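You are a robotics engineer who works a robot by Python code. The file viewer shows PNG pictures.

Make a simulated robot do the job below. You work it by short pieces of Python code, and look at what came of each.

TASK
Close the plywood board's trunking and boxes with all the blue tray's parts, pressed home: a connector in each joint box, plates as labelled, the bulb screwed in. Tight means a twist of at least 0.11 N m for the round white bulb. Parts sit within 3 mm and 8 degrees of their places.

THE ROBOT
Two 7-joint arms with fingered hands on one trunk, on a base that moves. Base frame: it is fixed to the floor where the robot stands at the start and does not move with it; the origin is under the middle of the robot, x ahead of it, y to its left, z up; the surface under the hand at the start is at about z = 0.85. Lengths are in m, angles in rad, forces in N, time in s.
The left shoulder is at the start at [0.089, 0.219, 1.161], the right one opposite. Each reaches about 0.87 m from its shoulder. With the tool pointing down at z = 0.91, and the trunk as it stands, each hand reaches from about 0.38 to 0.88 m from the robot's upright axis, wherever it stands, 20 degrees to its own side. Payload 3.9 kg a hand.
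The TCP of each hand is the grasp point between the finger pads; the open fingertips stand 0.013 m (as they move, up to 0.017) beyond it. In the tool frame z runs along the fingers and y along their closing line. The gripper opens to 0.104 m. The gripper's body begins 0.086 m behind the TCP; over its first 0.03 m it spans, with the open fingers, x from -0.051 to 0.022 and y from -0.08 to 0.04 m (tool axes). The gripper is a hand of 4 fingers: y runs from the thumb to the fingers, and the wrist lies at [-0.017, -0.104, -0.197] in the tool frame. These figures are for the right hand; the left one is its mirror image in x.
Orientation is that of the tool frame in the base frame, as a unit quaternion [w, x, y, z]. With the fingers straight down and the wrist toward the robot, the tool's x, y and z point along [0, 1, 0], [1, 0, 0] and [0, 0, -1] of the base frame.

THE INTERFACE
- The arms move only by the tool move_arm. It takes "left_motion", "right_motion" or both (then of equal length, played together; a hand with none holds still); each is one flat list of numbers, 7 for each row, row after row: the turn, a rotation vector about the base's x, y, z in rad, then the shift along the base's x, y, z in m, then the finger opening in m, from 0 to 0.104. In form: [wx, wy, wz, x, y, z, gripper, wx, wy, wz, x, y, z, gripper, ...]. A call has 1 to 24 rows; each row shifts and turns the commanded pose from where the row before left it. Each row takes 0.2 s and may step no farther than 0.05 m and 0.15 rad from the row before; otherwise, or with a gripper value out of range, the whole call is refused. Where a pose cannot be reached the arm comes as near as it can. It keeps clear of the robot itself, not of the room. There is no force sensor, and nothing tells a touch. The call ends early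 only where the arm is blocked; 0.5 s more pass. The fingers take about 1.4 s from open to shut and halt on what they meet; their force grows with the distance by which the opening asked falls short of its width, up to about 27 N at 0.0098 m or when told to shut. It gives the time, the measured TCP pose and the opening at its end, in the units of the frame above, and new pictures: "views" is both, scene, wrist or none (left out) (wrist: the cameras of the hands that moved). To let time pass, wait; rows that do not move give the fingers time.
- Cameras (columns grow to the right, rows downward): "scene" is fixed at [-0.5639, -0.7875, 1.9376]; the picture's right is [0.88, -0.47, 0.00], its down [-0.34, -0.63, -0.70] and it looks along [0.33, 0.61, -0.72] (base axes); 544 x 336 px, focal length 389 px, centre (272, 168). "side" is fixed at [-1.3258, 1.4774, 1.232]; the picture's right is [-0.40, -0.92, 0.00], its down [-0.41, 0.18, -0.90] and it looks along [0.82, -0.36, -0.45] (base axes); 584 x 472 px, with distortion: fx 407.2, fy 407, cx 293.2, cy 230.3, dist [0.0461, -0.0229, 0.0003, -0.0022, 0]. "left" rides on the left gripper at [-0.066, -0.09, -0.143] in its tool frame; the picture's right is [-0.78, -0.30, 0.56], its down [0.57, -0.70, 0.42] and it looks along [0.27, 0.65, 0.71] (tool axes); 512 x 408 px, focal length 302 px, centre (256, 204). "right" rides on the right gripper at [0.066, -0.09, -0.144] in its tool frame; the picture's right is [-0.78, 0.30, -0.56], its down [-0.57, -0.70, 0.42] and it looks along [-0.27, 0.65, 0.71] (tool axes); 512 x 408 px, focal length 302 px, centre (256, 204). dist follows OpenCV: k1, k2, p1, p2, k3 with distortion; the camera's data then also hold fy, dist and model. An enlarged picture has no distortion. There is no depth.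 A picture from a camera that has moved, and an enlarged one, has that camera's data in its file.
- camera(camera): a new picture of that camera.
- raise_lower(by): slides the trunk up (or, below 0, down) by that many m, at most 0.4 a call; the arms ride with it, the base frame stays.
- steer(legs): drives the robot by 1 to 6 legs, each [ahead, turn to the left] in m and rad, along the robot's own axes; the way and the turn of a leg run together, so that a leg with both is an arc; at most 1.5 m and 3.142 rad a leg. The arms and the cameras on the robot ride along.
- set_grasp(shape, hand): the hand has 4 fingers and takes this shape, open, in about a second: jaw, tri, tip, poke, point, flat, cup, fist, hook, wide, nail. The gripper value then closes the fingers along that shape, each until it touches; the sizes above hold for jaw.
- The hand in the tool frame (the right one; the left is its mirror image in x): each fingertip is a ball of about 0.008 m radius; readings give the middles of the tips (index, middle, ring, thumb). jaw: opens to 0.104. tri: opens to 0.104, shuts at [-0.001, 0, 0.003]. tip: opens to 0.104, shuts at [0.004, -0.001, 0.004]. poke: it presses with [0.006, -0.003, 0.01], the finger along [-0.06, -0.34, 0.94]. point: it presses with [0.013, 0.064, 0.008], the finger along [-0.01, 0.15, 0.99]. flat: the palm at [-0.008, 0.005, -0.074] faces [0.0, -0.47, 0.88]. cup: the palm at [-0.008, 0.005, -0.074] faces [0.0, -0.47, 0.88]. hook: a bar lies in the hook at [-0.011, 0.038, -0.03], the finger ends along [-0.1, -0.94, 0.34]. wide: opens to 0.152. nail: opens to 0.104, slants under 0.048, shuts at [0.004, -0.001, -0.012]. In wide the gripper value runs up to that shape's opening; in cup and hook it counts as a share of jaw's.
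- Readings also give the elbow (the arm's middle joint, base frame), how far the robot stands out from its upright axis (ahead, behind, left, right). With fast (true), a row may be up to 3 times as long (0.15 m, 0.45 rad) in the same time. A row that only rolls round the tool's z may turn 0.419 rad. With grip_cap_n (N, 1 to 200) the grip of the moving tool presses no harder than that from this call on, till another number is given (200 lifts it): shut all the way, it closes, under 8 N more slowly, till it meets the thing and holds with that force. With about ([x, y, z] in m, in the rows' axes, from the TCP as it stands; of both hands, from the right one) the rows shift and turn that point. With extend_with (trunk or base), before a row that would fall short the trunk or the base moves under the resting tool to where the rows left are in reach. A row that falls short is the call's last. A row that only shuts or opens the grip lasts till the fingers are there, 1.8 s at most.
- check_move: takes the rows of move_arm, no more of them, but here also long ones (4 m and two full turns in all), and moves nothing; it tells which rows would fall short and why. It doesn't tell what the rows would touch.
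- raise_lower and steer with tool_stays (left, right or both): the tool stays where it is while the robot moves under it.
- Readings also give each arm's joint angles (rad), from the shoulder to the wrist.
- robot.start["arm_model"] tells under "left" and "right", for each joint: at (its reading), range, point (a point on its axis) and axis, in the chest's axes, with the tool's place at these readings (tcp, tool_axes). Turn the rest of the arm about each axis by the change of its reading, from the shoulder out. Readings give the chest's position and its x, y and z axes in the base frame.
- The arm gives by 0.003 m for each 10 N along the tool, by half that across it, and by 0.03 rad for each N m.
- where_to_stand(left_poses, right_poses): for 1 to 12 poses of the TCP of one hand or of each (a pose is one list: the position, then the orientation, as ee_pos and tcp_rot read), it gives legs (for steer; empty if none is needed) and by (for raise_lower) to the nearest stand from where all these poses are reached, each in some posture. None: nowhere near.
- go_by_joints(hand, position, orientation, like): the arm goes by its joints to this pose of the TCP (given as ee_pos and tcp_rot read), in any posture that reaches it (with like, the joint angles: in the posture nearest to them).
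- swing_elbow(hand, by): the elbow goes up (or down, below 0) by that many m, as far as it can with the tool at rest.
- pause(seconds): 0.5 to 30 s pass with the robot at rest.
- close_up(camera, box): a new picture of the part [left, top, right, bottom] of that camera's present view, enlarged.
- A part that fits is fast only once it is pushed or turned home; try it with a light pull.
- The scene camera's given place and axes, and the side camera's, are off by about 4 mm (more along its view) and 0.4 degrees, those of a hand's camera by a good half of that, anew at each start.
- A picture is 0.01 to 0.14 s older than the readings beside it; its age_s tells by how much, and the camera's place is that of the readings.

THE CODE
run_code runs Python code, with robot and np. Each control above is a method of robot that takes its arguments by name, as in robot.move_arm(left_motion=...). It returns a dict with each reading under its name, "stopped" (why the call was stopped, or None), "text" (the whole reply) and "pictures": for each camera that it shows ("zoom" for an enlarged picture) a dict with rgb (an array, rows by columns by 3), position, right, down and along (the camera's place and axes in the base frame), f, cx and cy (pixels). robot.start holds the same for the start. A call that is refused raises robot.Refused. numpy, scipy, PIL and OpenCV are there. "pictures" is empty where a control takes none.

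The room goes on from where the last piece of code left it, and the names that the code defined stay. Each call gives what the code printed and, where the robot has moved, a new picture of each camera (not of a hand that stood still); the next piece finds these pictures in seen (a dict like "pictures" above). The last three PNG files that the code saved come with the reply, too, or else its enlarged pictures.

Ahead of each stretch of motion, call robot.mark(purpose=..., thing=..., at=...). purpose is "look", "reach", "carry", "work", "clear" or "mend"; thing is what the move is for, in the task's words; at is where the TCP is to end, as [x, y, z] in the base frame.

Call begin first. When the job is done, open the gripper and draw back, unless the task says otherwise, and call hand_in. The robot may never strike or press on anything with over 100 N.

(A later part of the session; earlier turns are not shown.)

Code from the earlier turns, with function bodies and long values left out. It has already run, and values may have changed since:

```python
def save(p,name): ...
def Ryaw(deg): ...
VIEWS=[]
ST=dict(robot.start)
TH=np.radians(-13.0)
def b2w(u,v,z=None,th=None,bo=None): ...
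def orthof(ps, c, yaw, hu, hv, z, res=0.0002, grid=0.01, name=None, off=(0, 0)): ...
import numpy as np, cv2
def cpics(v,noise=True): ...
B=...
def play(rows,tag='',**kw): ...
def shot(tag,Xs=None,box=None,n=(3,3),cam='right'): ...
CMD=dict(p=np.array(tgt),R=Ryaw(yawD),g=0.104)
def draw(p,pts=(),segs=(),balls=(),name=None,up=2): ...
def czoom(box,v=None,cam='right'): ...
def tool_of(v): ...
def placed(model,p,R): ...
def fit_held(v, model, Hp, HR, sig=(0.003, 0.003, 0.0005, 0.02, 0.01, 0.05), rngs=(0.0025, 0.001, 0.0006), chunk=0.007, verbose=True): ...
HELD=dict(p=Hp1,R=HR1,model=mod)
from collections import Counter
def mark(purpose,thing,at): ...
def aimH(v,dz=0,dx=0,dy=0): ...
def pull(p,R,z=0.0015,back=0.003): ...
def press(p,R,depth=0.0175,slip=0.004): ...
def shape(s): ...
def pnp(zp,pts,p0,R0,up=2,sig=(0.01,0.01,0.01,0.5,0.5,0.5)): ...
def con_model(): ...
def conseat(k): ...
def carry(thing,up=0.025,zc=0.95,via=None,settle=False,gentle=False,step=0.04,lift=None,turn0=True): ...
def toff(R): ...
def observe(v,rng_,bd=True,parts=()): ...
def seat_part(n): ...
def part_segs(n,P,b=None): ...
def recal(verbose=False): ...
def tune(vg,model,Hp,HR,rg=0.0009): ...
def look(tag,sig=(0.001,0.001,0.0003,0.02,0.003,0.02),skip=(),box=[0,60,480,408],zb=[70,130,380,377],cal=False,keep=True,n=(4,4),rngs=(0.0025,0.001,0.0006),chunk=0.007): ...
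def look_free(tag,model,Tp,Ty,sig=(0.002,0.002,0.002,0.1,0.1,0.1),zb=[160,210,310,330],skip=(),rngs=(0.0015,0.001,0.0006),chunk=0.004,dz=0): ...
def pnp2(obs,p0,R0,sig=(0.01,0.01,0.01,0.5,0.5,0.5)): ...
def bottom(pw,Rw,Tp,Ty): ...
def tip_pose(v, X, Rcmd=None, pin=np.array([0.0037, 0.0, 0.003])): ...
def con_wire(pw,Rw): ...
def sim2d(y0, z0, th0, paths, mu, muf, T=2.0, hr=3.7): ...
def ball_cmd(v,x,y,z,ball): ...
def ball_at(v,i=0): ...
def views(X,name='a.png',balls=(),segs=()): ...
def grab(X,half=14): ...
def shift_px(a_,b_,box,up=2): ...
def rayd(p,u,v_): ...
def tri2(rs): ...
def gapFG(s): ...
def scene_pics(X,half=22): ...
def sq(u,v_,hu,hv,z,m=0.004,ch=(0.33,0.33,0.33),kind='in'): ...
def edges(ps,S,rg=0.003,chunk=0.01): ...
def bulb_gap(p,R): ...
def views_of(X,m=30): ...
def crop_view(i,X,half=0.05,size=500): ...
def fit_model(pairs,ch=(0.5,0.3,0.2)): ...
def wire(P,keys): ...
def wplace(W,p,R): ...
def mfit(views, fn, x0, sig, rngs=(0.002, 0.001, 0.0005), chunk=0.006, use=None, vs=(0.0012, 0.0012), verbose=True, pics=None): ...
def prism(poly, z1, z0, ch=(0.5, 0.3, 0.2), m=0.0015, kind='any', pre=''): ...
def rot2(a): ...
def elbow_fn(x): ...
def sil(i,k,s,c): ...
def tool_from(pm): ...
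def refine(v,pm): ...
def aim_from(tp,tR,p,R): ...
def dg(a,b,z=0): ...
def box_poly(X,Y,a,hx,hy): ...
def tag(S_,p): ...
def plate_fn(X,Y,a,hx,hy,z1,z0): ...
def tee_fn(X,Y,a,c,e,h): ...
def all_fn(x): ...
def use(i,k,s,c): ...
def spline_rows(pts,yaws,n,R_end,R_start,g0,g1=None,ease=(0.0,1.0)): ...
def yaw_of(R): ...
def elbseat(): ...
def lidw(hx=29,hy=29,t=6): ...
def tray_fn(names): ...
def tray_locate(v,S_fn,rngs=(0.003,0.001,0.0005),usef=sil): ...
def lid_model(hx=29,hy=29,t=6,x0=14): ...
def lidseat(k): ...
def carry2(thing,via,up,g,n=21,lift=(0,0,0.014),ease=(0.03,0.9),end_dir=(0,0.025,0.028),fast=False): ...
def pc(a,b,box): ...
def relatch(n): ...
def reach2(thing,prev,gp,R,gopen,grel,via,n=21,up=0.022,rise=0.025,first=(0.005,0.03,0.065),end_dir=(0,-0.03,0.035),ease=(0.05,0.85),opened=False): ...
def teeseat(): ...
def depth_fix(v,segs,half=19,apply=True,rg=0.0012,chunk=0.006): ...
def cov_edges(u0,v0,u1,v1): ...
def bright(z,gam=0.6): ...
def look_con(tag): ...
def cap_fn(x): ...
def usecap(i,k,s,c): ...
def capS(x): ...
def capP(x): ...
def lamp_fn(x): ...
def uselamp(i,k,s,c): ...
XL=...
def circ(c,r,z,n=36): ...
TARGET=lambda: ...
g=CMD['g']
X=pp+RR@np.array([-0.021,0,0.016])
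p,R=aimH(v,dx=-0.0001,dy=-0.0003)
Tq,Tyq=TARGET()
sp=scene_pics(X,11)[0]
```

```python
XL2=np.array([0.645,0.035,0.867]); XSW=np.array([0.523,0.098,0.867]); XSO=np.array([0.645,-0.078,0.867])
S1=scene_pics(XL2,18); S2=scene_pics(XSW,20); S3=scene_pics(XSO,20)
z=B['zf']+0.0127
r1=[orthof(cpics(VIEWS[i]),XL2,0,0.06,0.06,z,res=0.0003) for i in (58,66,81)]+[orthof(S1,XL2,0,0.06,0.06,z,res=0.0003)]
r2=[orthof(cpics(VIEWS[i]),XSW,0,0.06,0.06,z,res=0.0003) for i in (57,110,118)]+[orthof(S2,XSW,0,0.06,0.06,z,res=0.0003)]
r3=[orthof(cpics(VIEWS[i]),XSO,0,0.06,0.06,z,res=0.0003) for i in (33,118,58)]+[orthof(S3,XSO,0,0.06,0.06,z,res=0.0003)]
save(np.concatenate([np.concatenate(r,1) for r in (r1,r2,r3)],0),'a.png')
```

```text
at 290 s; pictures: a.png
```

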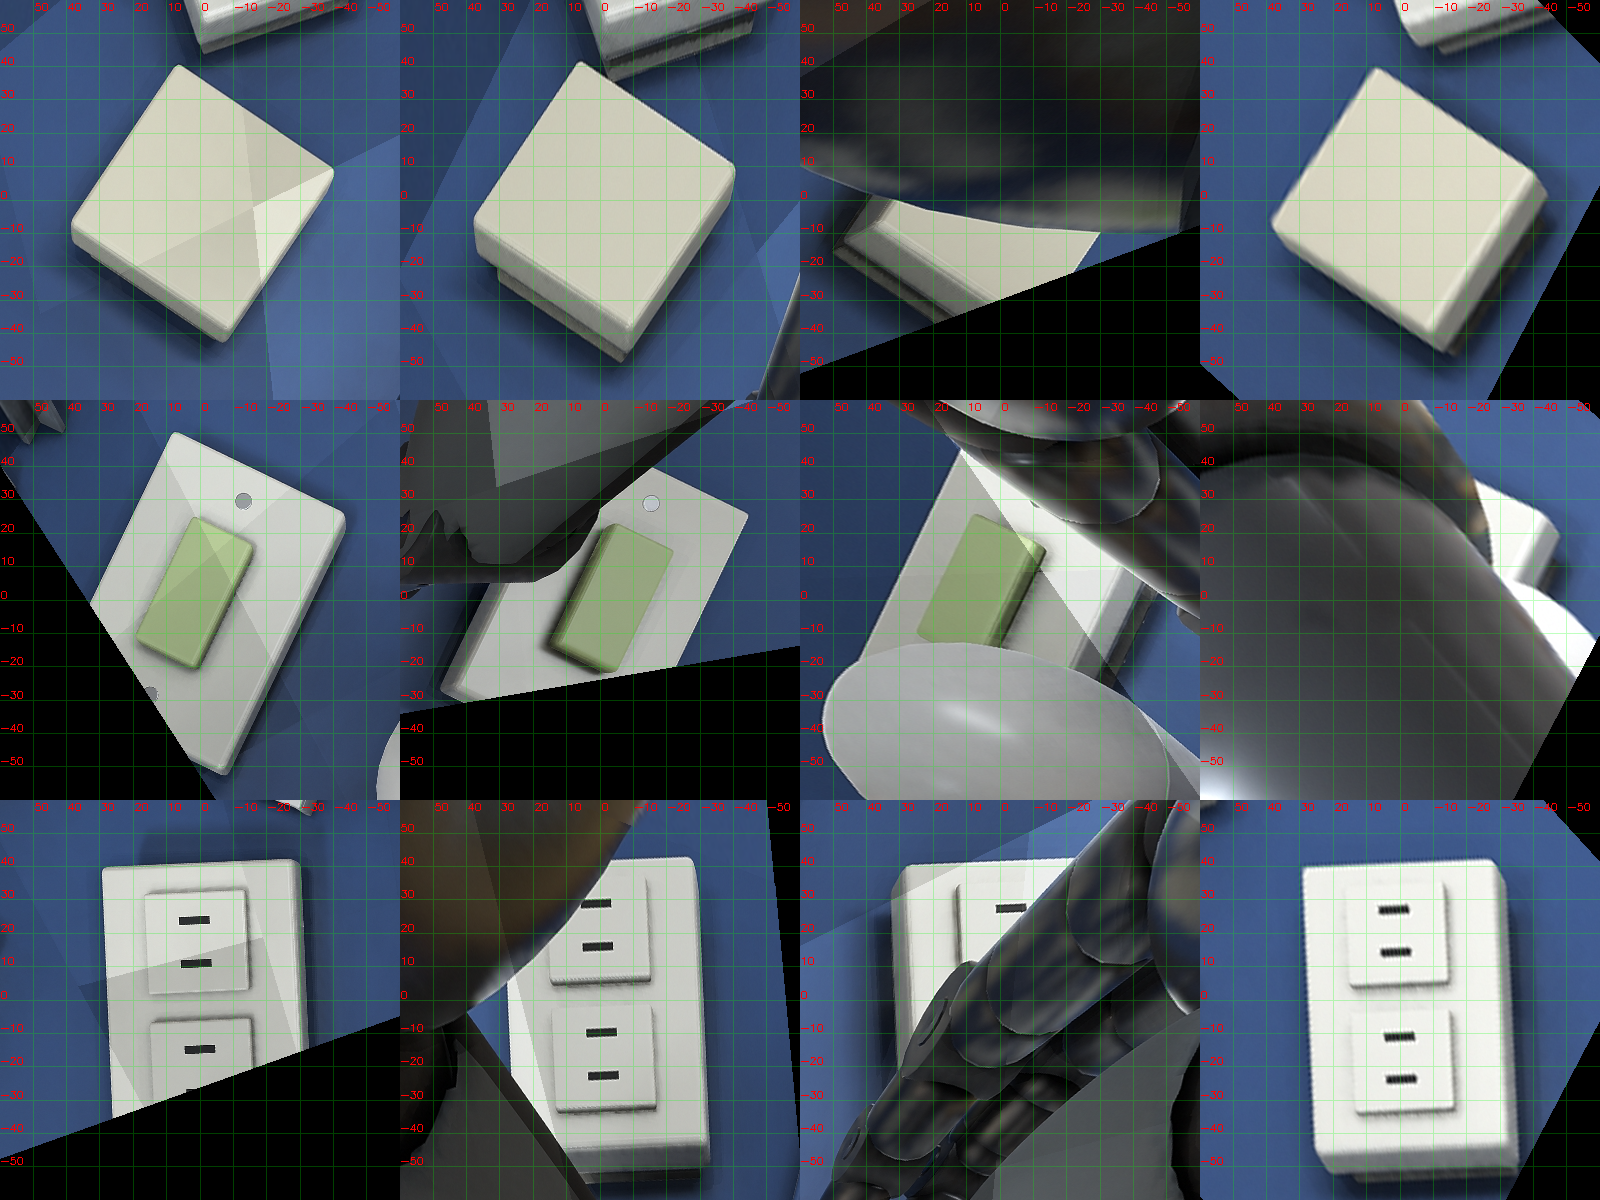

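```python
def pl_fn(x): return plate_fn(x[0],x[1],x[2],x[3],x[4],x[5],x[6])
sg=[0.003,0.003,0.05,0.0004,0.0004,0.0003,0.0003]
XLID,pm,O=mfit([VIEWS[i] for i in (58,59,66,57,65)]+[S1],pl_fn,[0.6455,0.0345,np.radians(-33.5),0.0289,0.0289,0.01266,0.0069],sg,use=sil,rngs=(0.003,0.0012,0.0006)); print(np.degrees(XLID[2]))
XSWI,pm,O=mfit([VIEWS[i] for i in (57,65,66,110,111,118,120,10)],pl_fn,[0.5225,0.0995,np.radians(-25.5),0.0429,0.0289,0.01266,0.0069],sg,use=sil,rngs=(0.003,0.0012,0.0006)); print(np.degrees(XSWI[2]))
XSOC,pm,O=mfit([VIEWS[i] for i in (33,34,118,120,58)]+[S3],pl_fn,[0.6435,-0.0785,np.radians(2.5),0.0429,0.0289,0.01266,0.0069],sg,use=sil,rngs=(0.003,0.0012,0.0006)); print(np.degrees(XSOC[2]))
import matplotlib
```

```text
fit [ 645.77   34.7  -592.41   29.39   28.42   13.06    6.44] sd [0.8  0.54 1.46 0.19 0.14 0.25 0.27] n 143 med 0.14
 view shifts [[-2.9, 0.5, 2.5], [-1.9, 0.4, 0.6], [1.7, -0.1, -0.3], [1.8, -0.3, -0.6], [1.3, -0.5, -1.2], [-0.1, 0.1, 0.1]]
-33.94251138811105
fit [ 522.42   98.84 -449.62   42.79   28.79   12.78    6.94] sd [0.47 0.45 0.97 0.15 0.12 0.24 0.23] n 194 med 0.06
 view shifts [[-0.3, 0.2, -0.1], [-0.7, 0.2, -0.7], [-0.8, 1.1, -0.1], [-0.0, 0.6, -0.4], [-0.7, 0.7, -0.7], [0.9, -0.7, -0.3], [1.3, -1.4, -0.7], [0.3, -0.6, 0.3]]
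-25.76133545704802
fit [643.79 -79.54  44.48  42.7   28.79  12.76   6.83] sd [0.63 0.6  1.35 0.19 0.14 0.26 0.27] n 132 med 0.07
 view shifts [[0.3, -0.3, -0.0], [0.1, -0.2, -0.5], [1.3, 0.0, -0.4], [-0.5, -0.0, -0.7], [-1.4, 0.7, 0.9], [0.1, -0.1, 0.1]]
2.548342763852242
Traceback (most recent call last):
  File "code233", line 6, in <module>
    import matplotlib
ModuleNotFoundError: No module named 'matplotlib'
at 290 s; pictures: none, as the robot has not moved
```

```python
yaw=np.degrees(XLID[2]); R0=Ryaw(yaw)
gp=np.r_[XLID[:2],B['zf']+0.0127+0.0007]+R0[:,0]*0.001
WOFF=np.array([-0.0005,0.008,0.002])
reach2('joint box lid','end cap',gp,R0,0.068,0.041,[(0.40,-0.265,0.940),(0.51,-0.13,0.948),(0.60,-0.022,0.935)],n=17,up=0.022,rise=0.026,first=(0.006,0.008,0.022),end_dir=(-0.012,-0.016,0.022),ease=(0.1,0.9))
v=shot('lid2 pre',box=[0,60,440,408],n=(4,4))
def lidP(x): return plate_fn(x[0],x[1],x[2],0.02885,0.02885,0.0127,0.0069)
def both(x): S_=tag(lidP(x),'lid'); S_.update(tag(lamp_fn(XL),'lamp')); S_.update(tag(pl_fn(XSWI),'sw')); return S_
xl,pm,O=mfit([v],both,XLID[:3],[0.0015,0.0015,0.02],use=sil,rngs=(0.003,0.0012,0.0006)); print(Counter(o[1] for o in O),np.degrees(xl[2]))
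tp,tR=refine(v,pm[0]); print('tool-cmd',np.round((tp-CMD['p'])*1e3,1))
zp=czoom([110,140,370,350],v); draw(zp,segs=[s for k,s in both(xl).items() if k[0]=='t'],name='a.png')
sp=scene_pics(X,11)[0]
draw(dict(sp,rgb=np.clip(sp['rgb']*1.0,0,255).astype(np.uint8)),segs=wplace(lidw(20.94,16.94,18.8),Tq,Ryaw(Tyq)),name='b.png')
```

```text
step 0.0285 turn 0.029
open t=291.7 tcp [ 358.4 -324.3  880.9] err mm [0.4 6.4 2.6] mrad [  6.   2. -11.] gap 42.0 cz 1.343 q [-0.99  0.54 -0.05  2.23 -0.12 -0.64  0.9 ] 
pre t=296.1 tcp [647.4  33.2 890. ] err mm [0.6 5.7 2.4] mrad [  3.  -1. -11.] gap 67.1 cz 1.343 q [ 0.57  0.2  -0.74  1.16 -0.12 -1.49  1.64] 
[[0.0107, 0.0408, 0.0048], [-0.0109, 0.0405, 0.003], [-0.0299, -0.0065, -0.0543], [-0.0001, -0.043, 0.0035]]
fit [ 646.31   35.2  -594.48] sd [0.14 0.18 3.49] n 40 med 0.18
 view shifts [[-0.5, 0.9, 0.3]]
Counter({'t2/lid': 9, 'b3/lamp': 8, 'b0/lid': 6, 'b0/lamp': 6, 't2/lamp': 6, 't1/lid': 3, 't1/lamp': 2}) -34.06142981581767
tool-cmd [-0.   5.9  2.7]
at 296 s; pictures: scene, right, side, a.png, b.png
```

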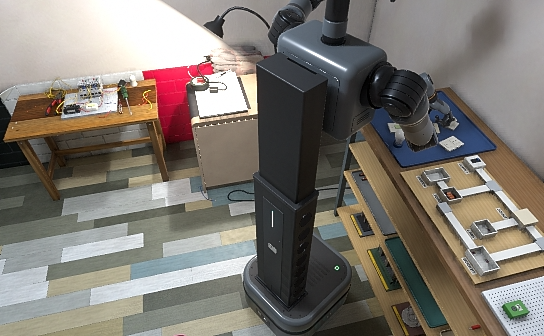

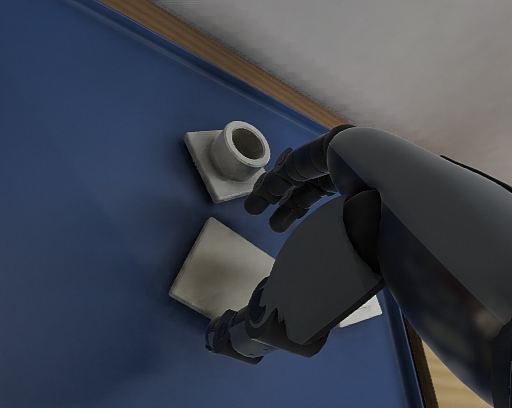

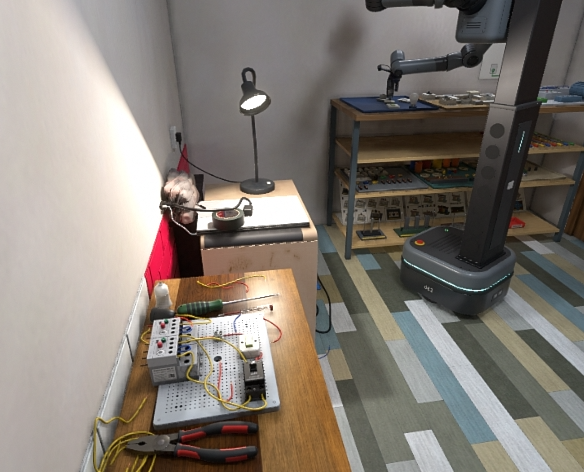

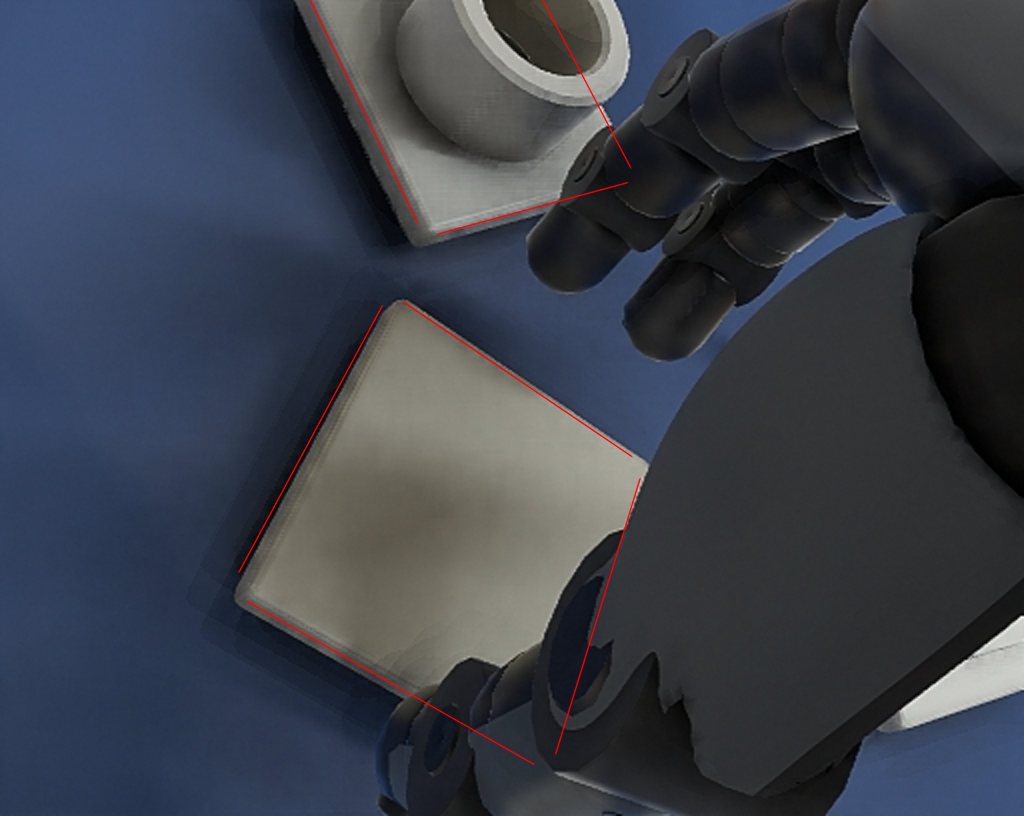

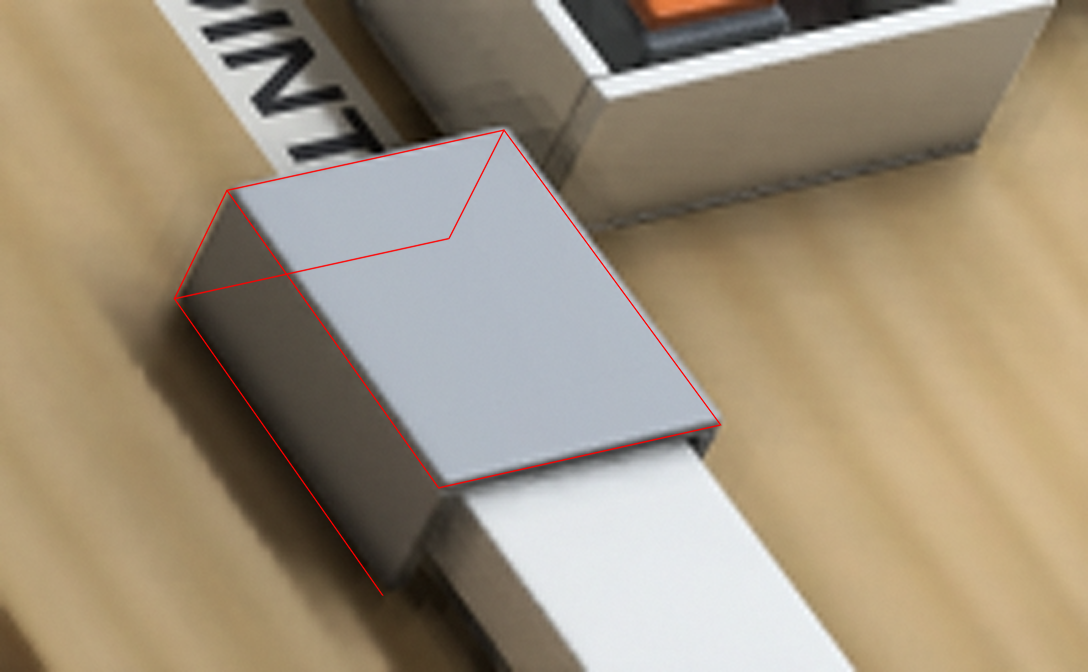

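```python
vl_pre=v; tp0,tR0=tool_of(v)
Hp=tR0.T@(np.r_[xl[:2],B['zf']+0.0127]-tp); HR=tR0.T@Ryaw(np.degrees(xl[2])); print(Hp*1e3)
M=lid_model()+fit_model([((-28.9,26,0.35),(-28.9,8,0.35),(1,0,0),'any',0,0)],ch=(0.5,0.4,0.1))
Hp,HR=fit_held(v,M,Hp,HR,sig=(0.002,0.002,0.0004,0.002,0.002,0.02),rngs=(0.002,0.001,0.0006),chunk=0.005)
M2=tune(v,M,Hp,HR)
zp=czoom([150,200,300,330],v); draw(zp,segs=placed(M,tp0+tR0@Hp,tR0@HR),name='a.png')
```

```text
[ 1.04045983 -1.40031587 23.40299521]
held: pos [-0.46 -1.34 23.23] rot deg [-0.01 -0.19 -0.47] n [ 1 10  2  7] med 0.01 sd [0.1 0.1 0.2 1.9 1.9 1.9]
edge offsets [np.float64(-0.03), np.float64(0.0), np.float64(-0.02), np.float64(0.0), None]
at 296 s; pictures: a.png
```

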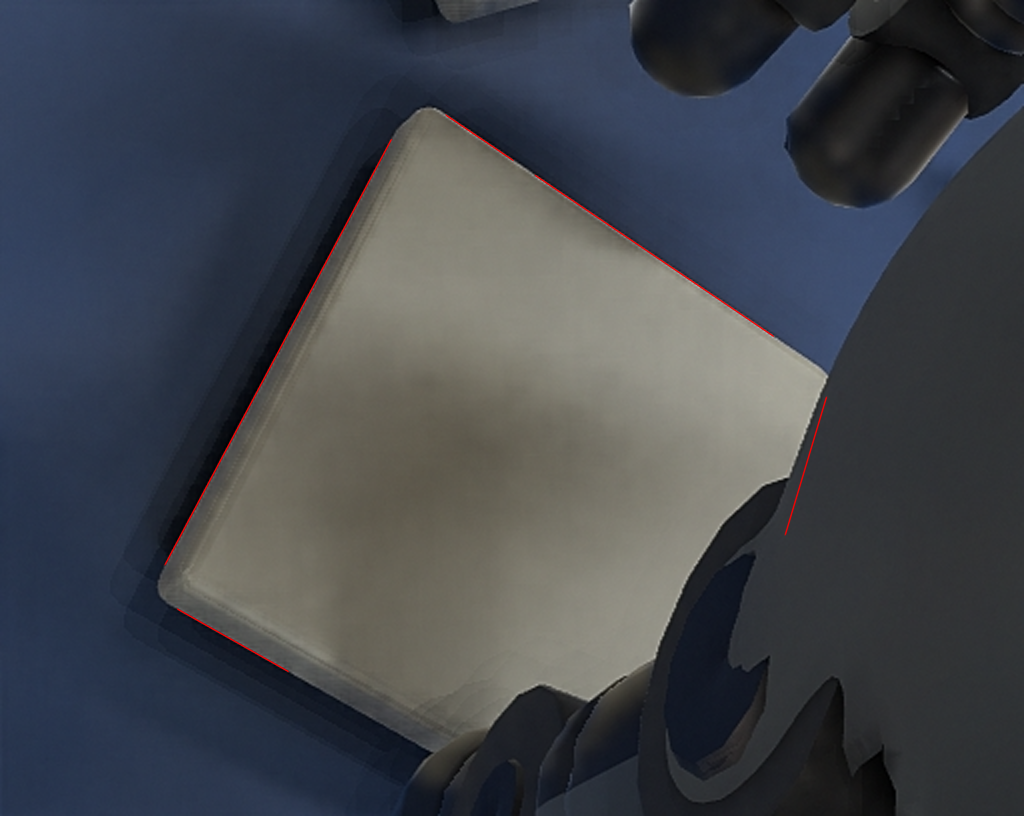

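```python
lp=tp0+tR0@Hp; lR=Ryaw(yaw_of(tR0@HR))
gp=lp+[0,0,0.0007]+lR[:,0]*0.0+lR[:,1]*0.0006
p,R=aim_from(tp0,tR0,gp,lR); print(np.round((p-CMD['p'])*1e3,1))
play([(p+[0,0,0.013],R,0.068),(p+[0,0,0.004],R,0.068),(p,R,0.068),(p,R,0.045)],'grip'); print(ST['right_fingertips'])
v=shot('lid2 grip',box=[0,60,440,408],n=(4,4))
def lampS(x): return tag(lamp_fn(XL),'lamp')
tp,tR=tray_locate(v,lampS)
_,pmp,_=mfit([vl_pre],lampS,[0],[1],use=sil,rngs=(0.002,0.001,0.0005),verbose=False); tpp,_=refine(vl_pre,pmp[0]); print('drop by lamp ref',tpp[2]-tp[2],'by readings',tp0[2]-tool_of(v)[0][2])
Hp1=Hp.copy(); Hp1[2]=Hp[2]-(tpp[2]-tp[2]); Hp1[1]=0
Hp1,HR1=fit_held(v,lid_model(),Hp1,np.eye(3),sig=(0.002,0.002,0.001,0.01,0.01,0.03),rngs=(0.003,0.001,0.0006),chunk=0.005)
t0,t0R=tool_of(v); zp=czoom([150,170,330,320],v); draw(zp,segs=placed(lid_model(),t0+t0R@Hp1,t0R@HR1),name='a.png')
```

```text
[ -0.8   0.1 -22.5]
grip t=298.0 tcp [646.4  32.1 866.1] err mm [0.4 4.5 1. ] mrad [  5.  -1. -10.] gap 48.8 cz 1.343 q [ 0.57  0.18 -0.76  1.1  -0.13 -1.42  1.66] 
[[0.0103, 0.0344, 0.0038], [-0.012, 0.0354, 0.0044], [-0.0296, -0.0072, -0.0594], [-0.0007, -0.0338, 0.0036]]
fit [0.] sd [1000.] n 9 med 0.11
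 view shifts [[-0.3, -0.1, -0.3]]
Counter({'b3/lamp': 5, 't2/lamp': 4}) tool-cmd [-0.2  6.8  1.4] [ 5.3 -5.  -8.3]
drop by lamp ref 0.02348738449943344 by readings 0.023318280807150704
held: pos [-0.99  0.37 -0.56] rot deg [-0.14 -0.2  -0.48] n [ 2 10  2  6] med 0.02 sd [0.2 0.3 0.6 7.7 4.9 2.7]
at 298 s; pictures: scene, right, side, a.png
```

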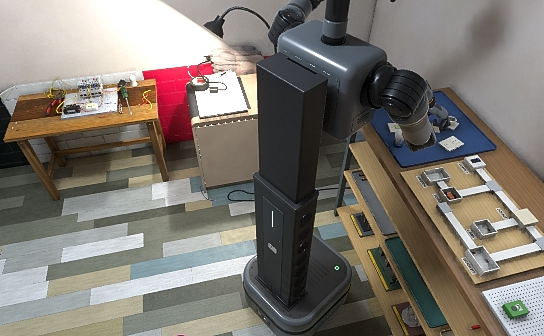

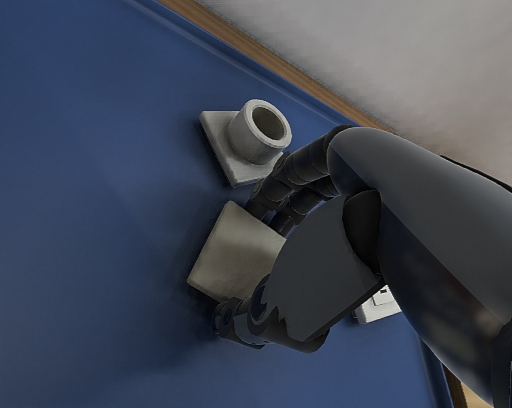

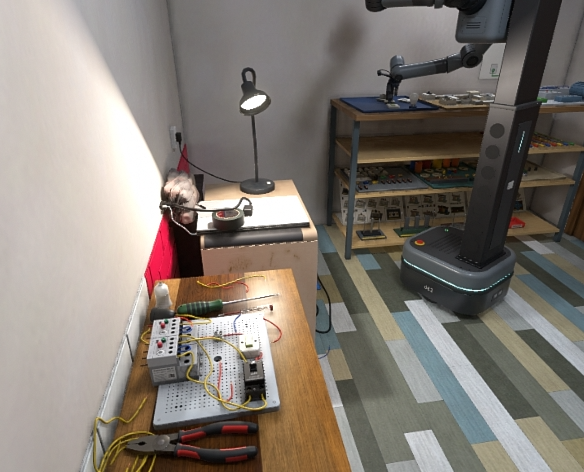

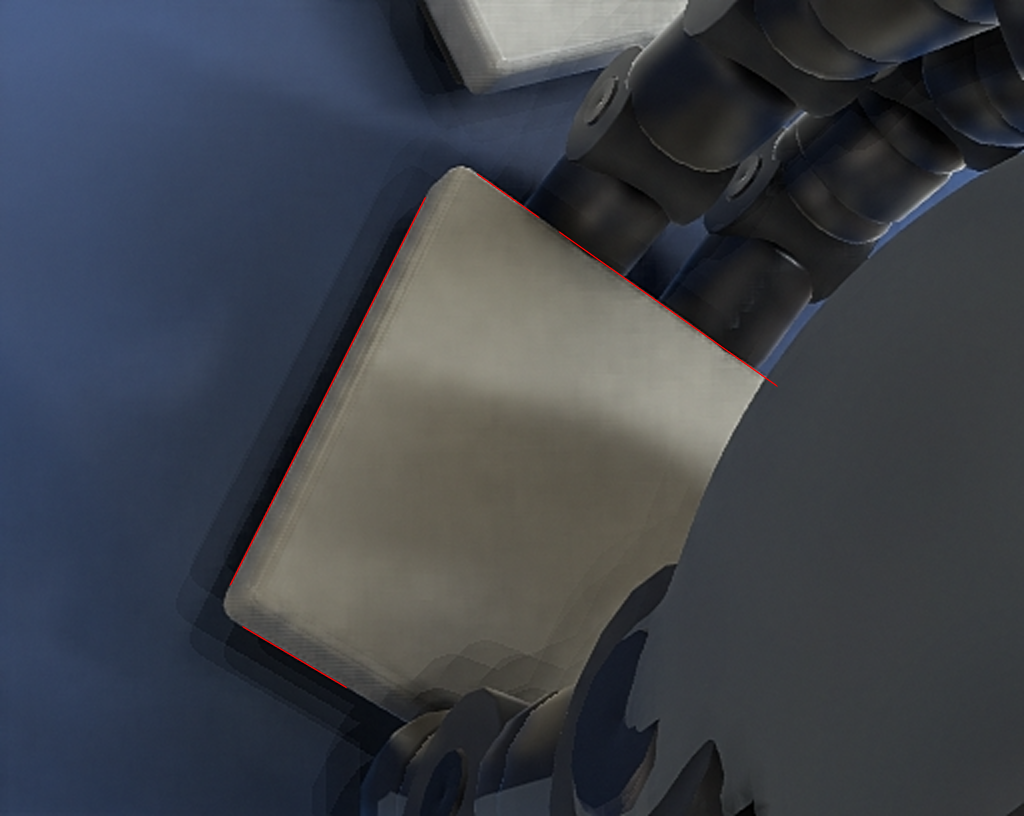

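```python
Hp1[2]=-0.0004; Hp1[1]+=0.0001
HELD.update(p=Hp1,R=HR1,model=lid_model())
TARGET=lambda:(b2w(0,0,B['zb']+0.0065),np.degrees(TH))
WOFF=np.array([-0.0005,0.0075,0.0015])
carry2('joint box lid',[(0.632,0.015,0.912),(0.57,-0.075,0.945),(0.48,-0.205,0.948)],0.017,CMD['g'],n=17,ease=(0.08,0.9),end_dir=(0.014,0.02,0.02))
v=look('lid2 hover',chunk=0.005,sig=(0.001,0.001,0.0003,0.02,0.01,0.02),zb=[130,170,350,345])
```

```text
step 0.025 turn 0.025
hover t=302.5 tcp [ 420.2 -288.3  912.8] err mm [1.6 7.8 1.6] mrad [ -0.   4. -10.] gap 50.8 cz 1.342 q [-0.77  0.96 -0.2   2.27 -0.09 -0.93  1.32] 
[[0.0103, 0.0344, 0.0038], [-0.0116, 0.0344, 0.0035], [-0.029, -0.0051, -0.0652], [-0.0012, -0.0354, 0.0035]]
located with 45 edges, view noise [-0.4 -0.4 -0.   0.5  0.3 -1. ]
held: pos [-1.09 -0.18 -0.37] rot deg [ 0.38  0.23 -0.44] n [ 2 10  2  7] med 0.02 sd [0.1 0.2 0.3 4.5 4.9 2.2]
part - seat (x along, y across, up) mm [ 1.89  0.6  15.99] turn deg [ 0.62  0.47 -0.48]  tool-cmd [1.2 9.1 0.5] [ 1.1  1.7 -7.8]
at 302 s; pictures: scene, right, side, a.png
```

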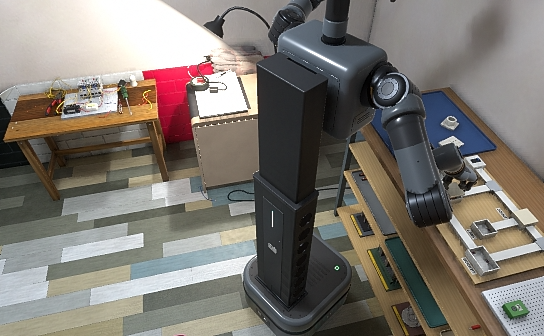

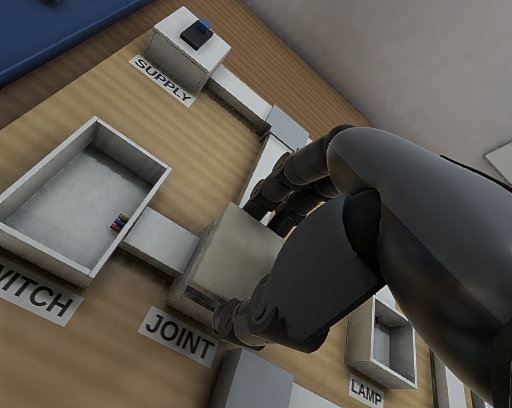

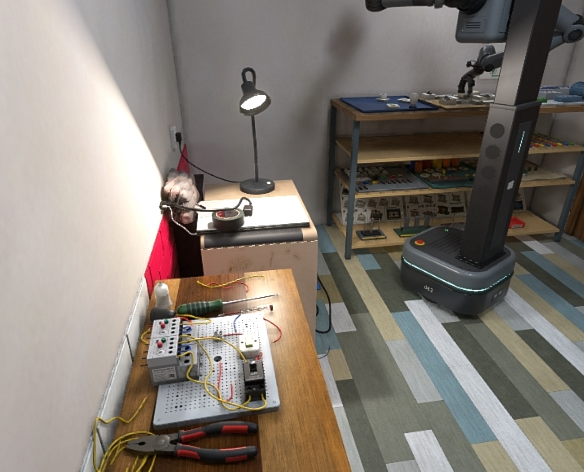

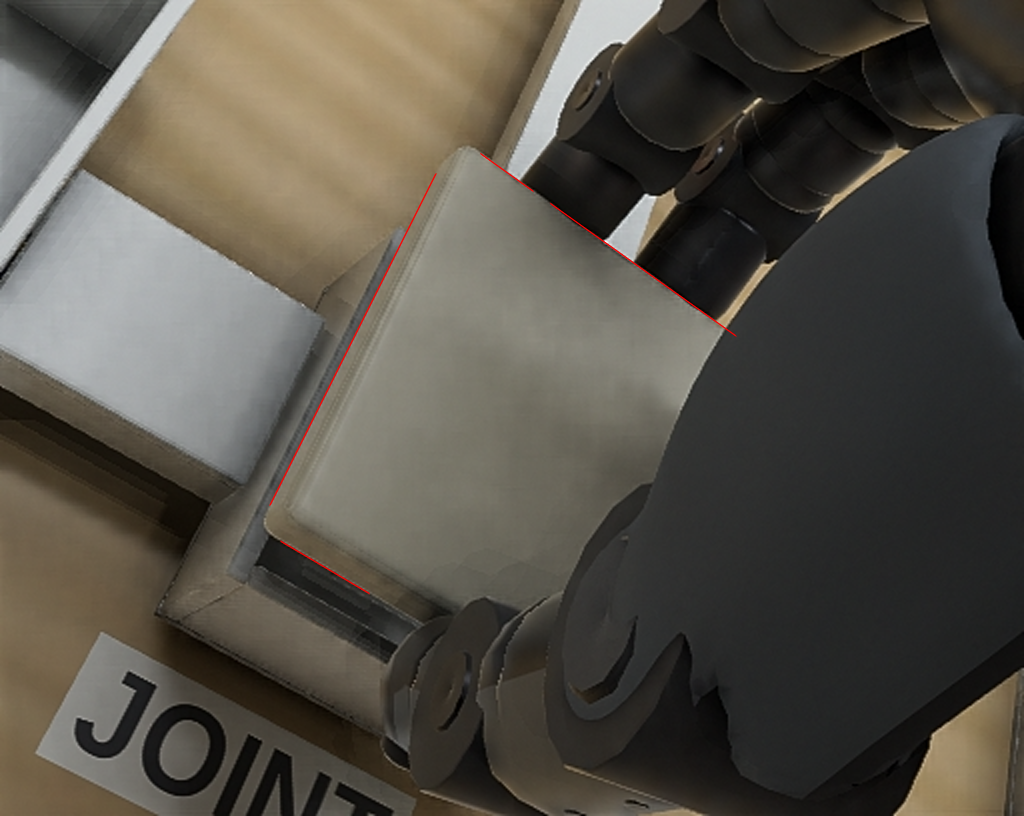

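```python
p,R=aimH(v,dx=0.0008); g=CMD['g']
play([(p+[0,0,0.0125],R,g),(p+[0,0,0.0085],R,g)],'low')
v=look('lid2 low',chunk=0.005,sig=(0.001,0.001,0.0002,0.02,0.01,0.02),zb=[130,170,350,345])
tp,tR=tool_of(v); pp=tp+tR@HELD['p']; RR=tR@HELD['R']
sp=scene_pics(pp,16)[0]; draw(sp,segs=wplace(lidw(),pp,RR),name='b.png')
```

```text
low t=303.2 tcp [ 418.6 -289.1  905.8] err mm [0.9 7.9 2.1] mrad [ 7.  3. -8.] gap 50.8 cz 1.341 q [-0.77  0.96 -0.21  2.26 -0.11 -0.9   1.34] 
located with 43 edges, view noise [-0.1  0.7 -0.  -0.2  0.9 -1.2]
held: pos [-1.1  -0.2  -0.38] rot deg [ 0.35  0.41 -0.41] n [2 8 2 7] med 0.02 sd [0.1 0.1 0.2 3.8 5.2 2.8]
part - seat (x along, y across, up) mm [ 0.79 -0.27  9.6 ] turn deg [0.16 0.5  0.05]  tool-cmd [0.9 9.2 1.6] [ 7.3  3.4 -6.3]
at 303 s; pictures: scene, right, side, a.png, b.png
```

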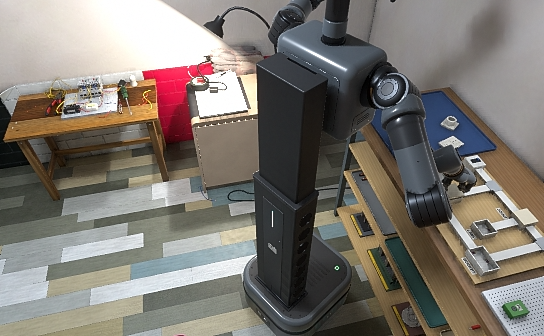

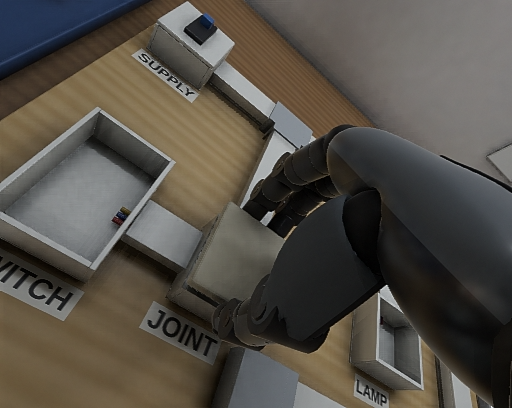

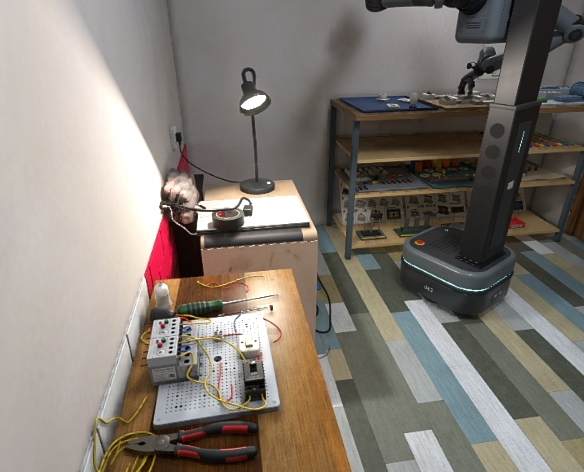

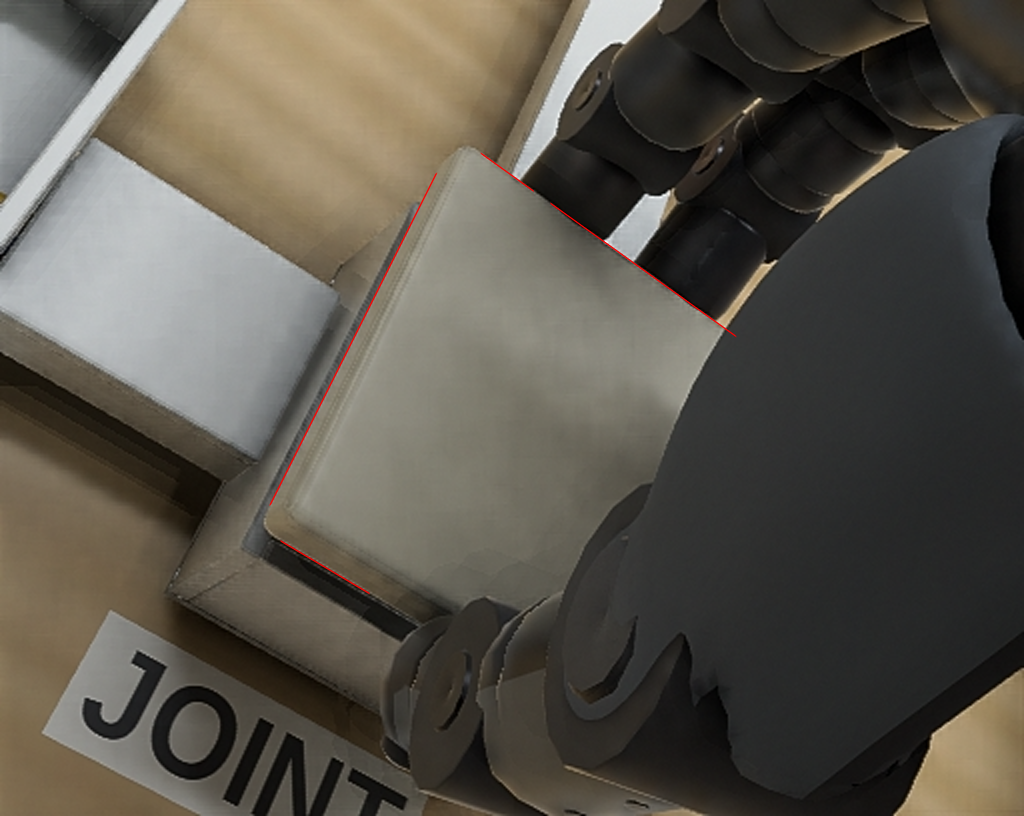

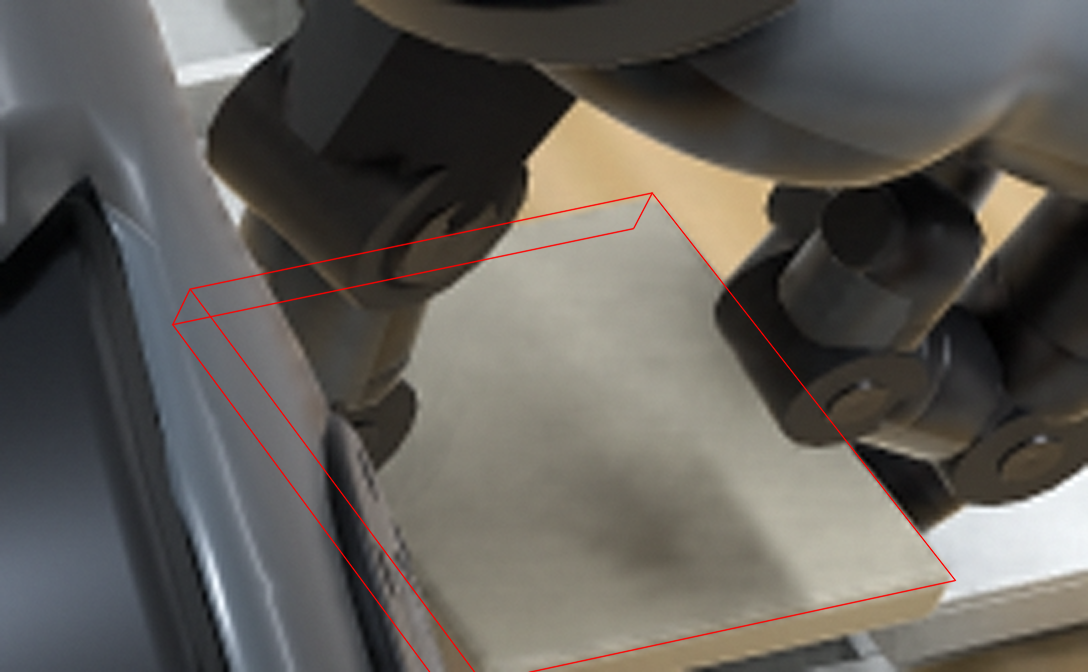

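```python
p,R=aimH(v,dx=0.0002,dy=0.0); g=CMD['g']
play([(p+[0,0,z],R,g) for z in (0.0078,0.0065,0.0048,0.003)],'in')
v=look('lid2 in',chunk=0.005,sig=(0.001,0.001,0.0004,0.03,0.03,0.02),zb=[130,170,350,345]); print(ST['right_fingertips'])
```

```text
in t=304.1 tcp [ 418.2 -290.5  899.9] err mm [0.3 7.1 2.8] mrad [ 5.  2. -5.] gap 50.8 cz 1.341 q [-0.76  0.95 -0.23  2.23 -0.14 -0.9   1.34] 
located with 40 edges, view noise [-0.5 -0.7  0.6 -0.5  0.3 -0.2]
held: pos [-0.69 -0.25 -0.35] rot deg [0.26 0.52 0.03] n [ 2 10  2  7] med 0.02 sd [0.1 0.2 0.4 5.6 5.6 2.6]
part - seat (x along, y across, up) mm [-0.19  0.02  3.18] turn deg [-0.33  0.02 -0.36]  tool-cmd [0.8 8.4 1.8] [ 4.7 -0.2 -4.9]
[[0.0103, 0.0344, 0.0038], [-0.0116, 0.0344, 0.0035], [-0.029, -0.0051, -0.0652], [-0.0004, -0.0357, 0.0028]]
at 304 s; pictures: scene, right, side, a.png
```

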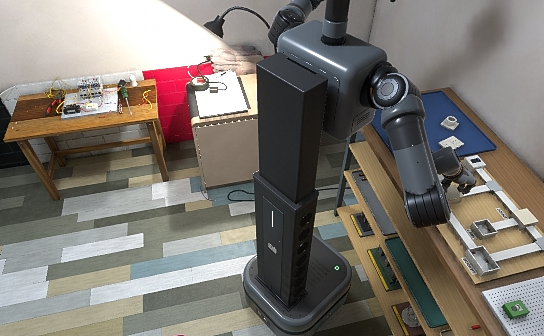

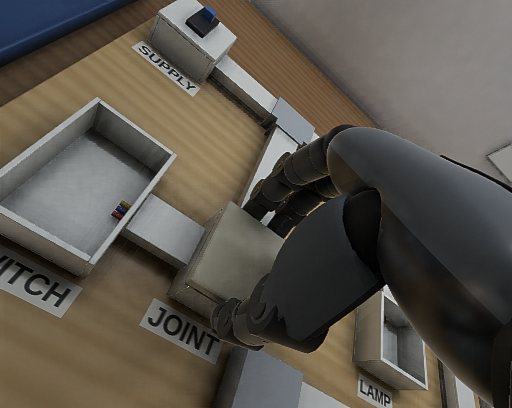

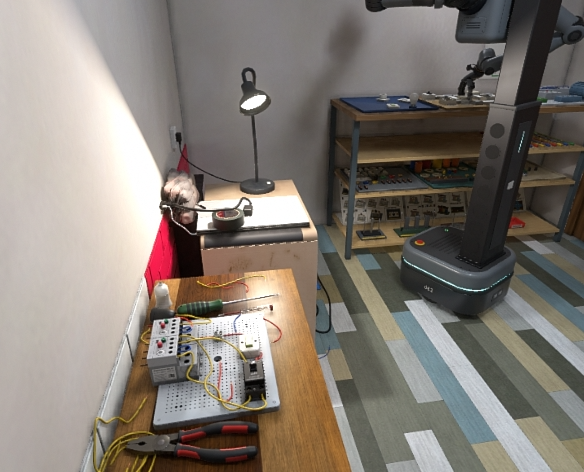

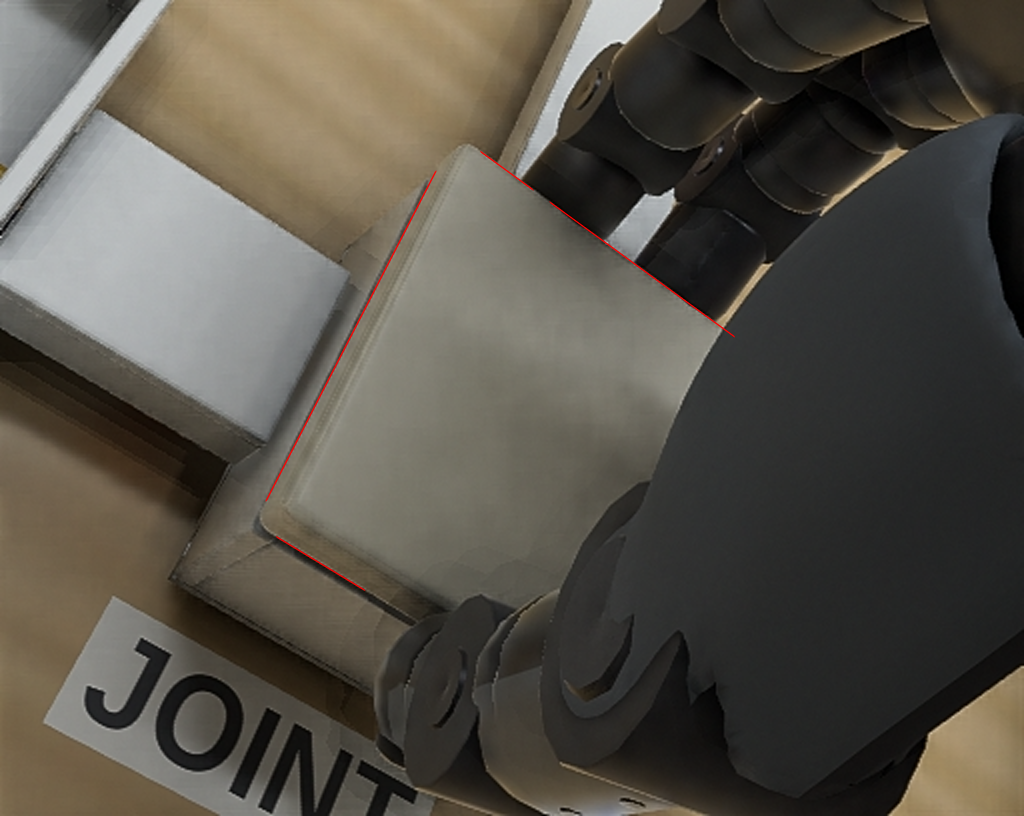

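```python
p,R=aimH(v); mark('work','joint box lid',p); press(p,R,depth=0.0175,slip=0.003)
v=look('lid2 press',chunk=0.005,sig=(0.001,0.001,0.002,0.03,0.03,0.02),zb=[130,170,350,345]); print(ST['right_fingertips'])
Tq,Tyq=TARGET(); sp=scene_pics(Tq,16)[0]; spP=sp; draw(sp,segs=wplace(lidw(),Tq,Ryaw(Tyq)),name='b.png')
```

```text
press t=305.3 tcp [ 419.6 -290.2  891.9] err mm [ 1.7  7.3 15.5] mrad [  3. -25.  -8.] gap 51.0 cz 1.342 q [-0.74  0.92 -0.25  2.19 -0.19 -0.87  1.34] 
located with 41 edges, view noise [ 1.   0.4 -0.4 -0.8  0.8 -1. ]
held: pos [-1.16  0.05 -3.88] rot deg [-0.65 -1.81  2.23] n [2 5 1 6] med 0.01 sd [ 0.3  0.6  1.1 14.7  6.4  4. ]
part - seat (x along, y across, up) mm [ 0.37  0.79 -1.11] turn deg [-2.44 -2.15 -2.39]  tool-cmd [ 1.6  9.1 14.7] [  1.1 -26.7  -7.6]
[[0.0099, 0.0335, 0.0038], [-0.0113, 0.0336, 0.0036], [-0.029, -0.0051, -0.0652], [-0.0004, -0.0357, 0.0028]]
at 305 s; pictures: scene, right, left, side, a.png, b.png
```

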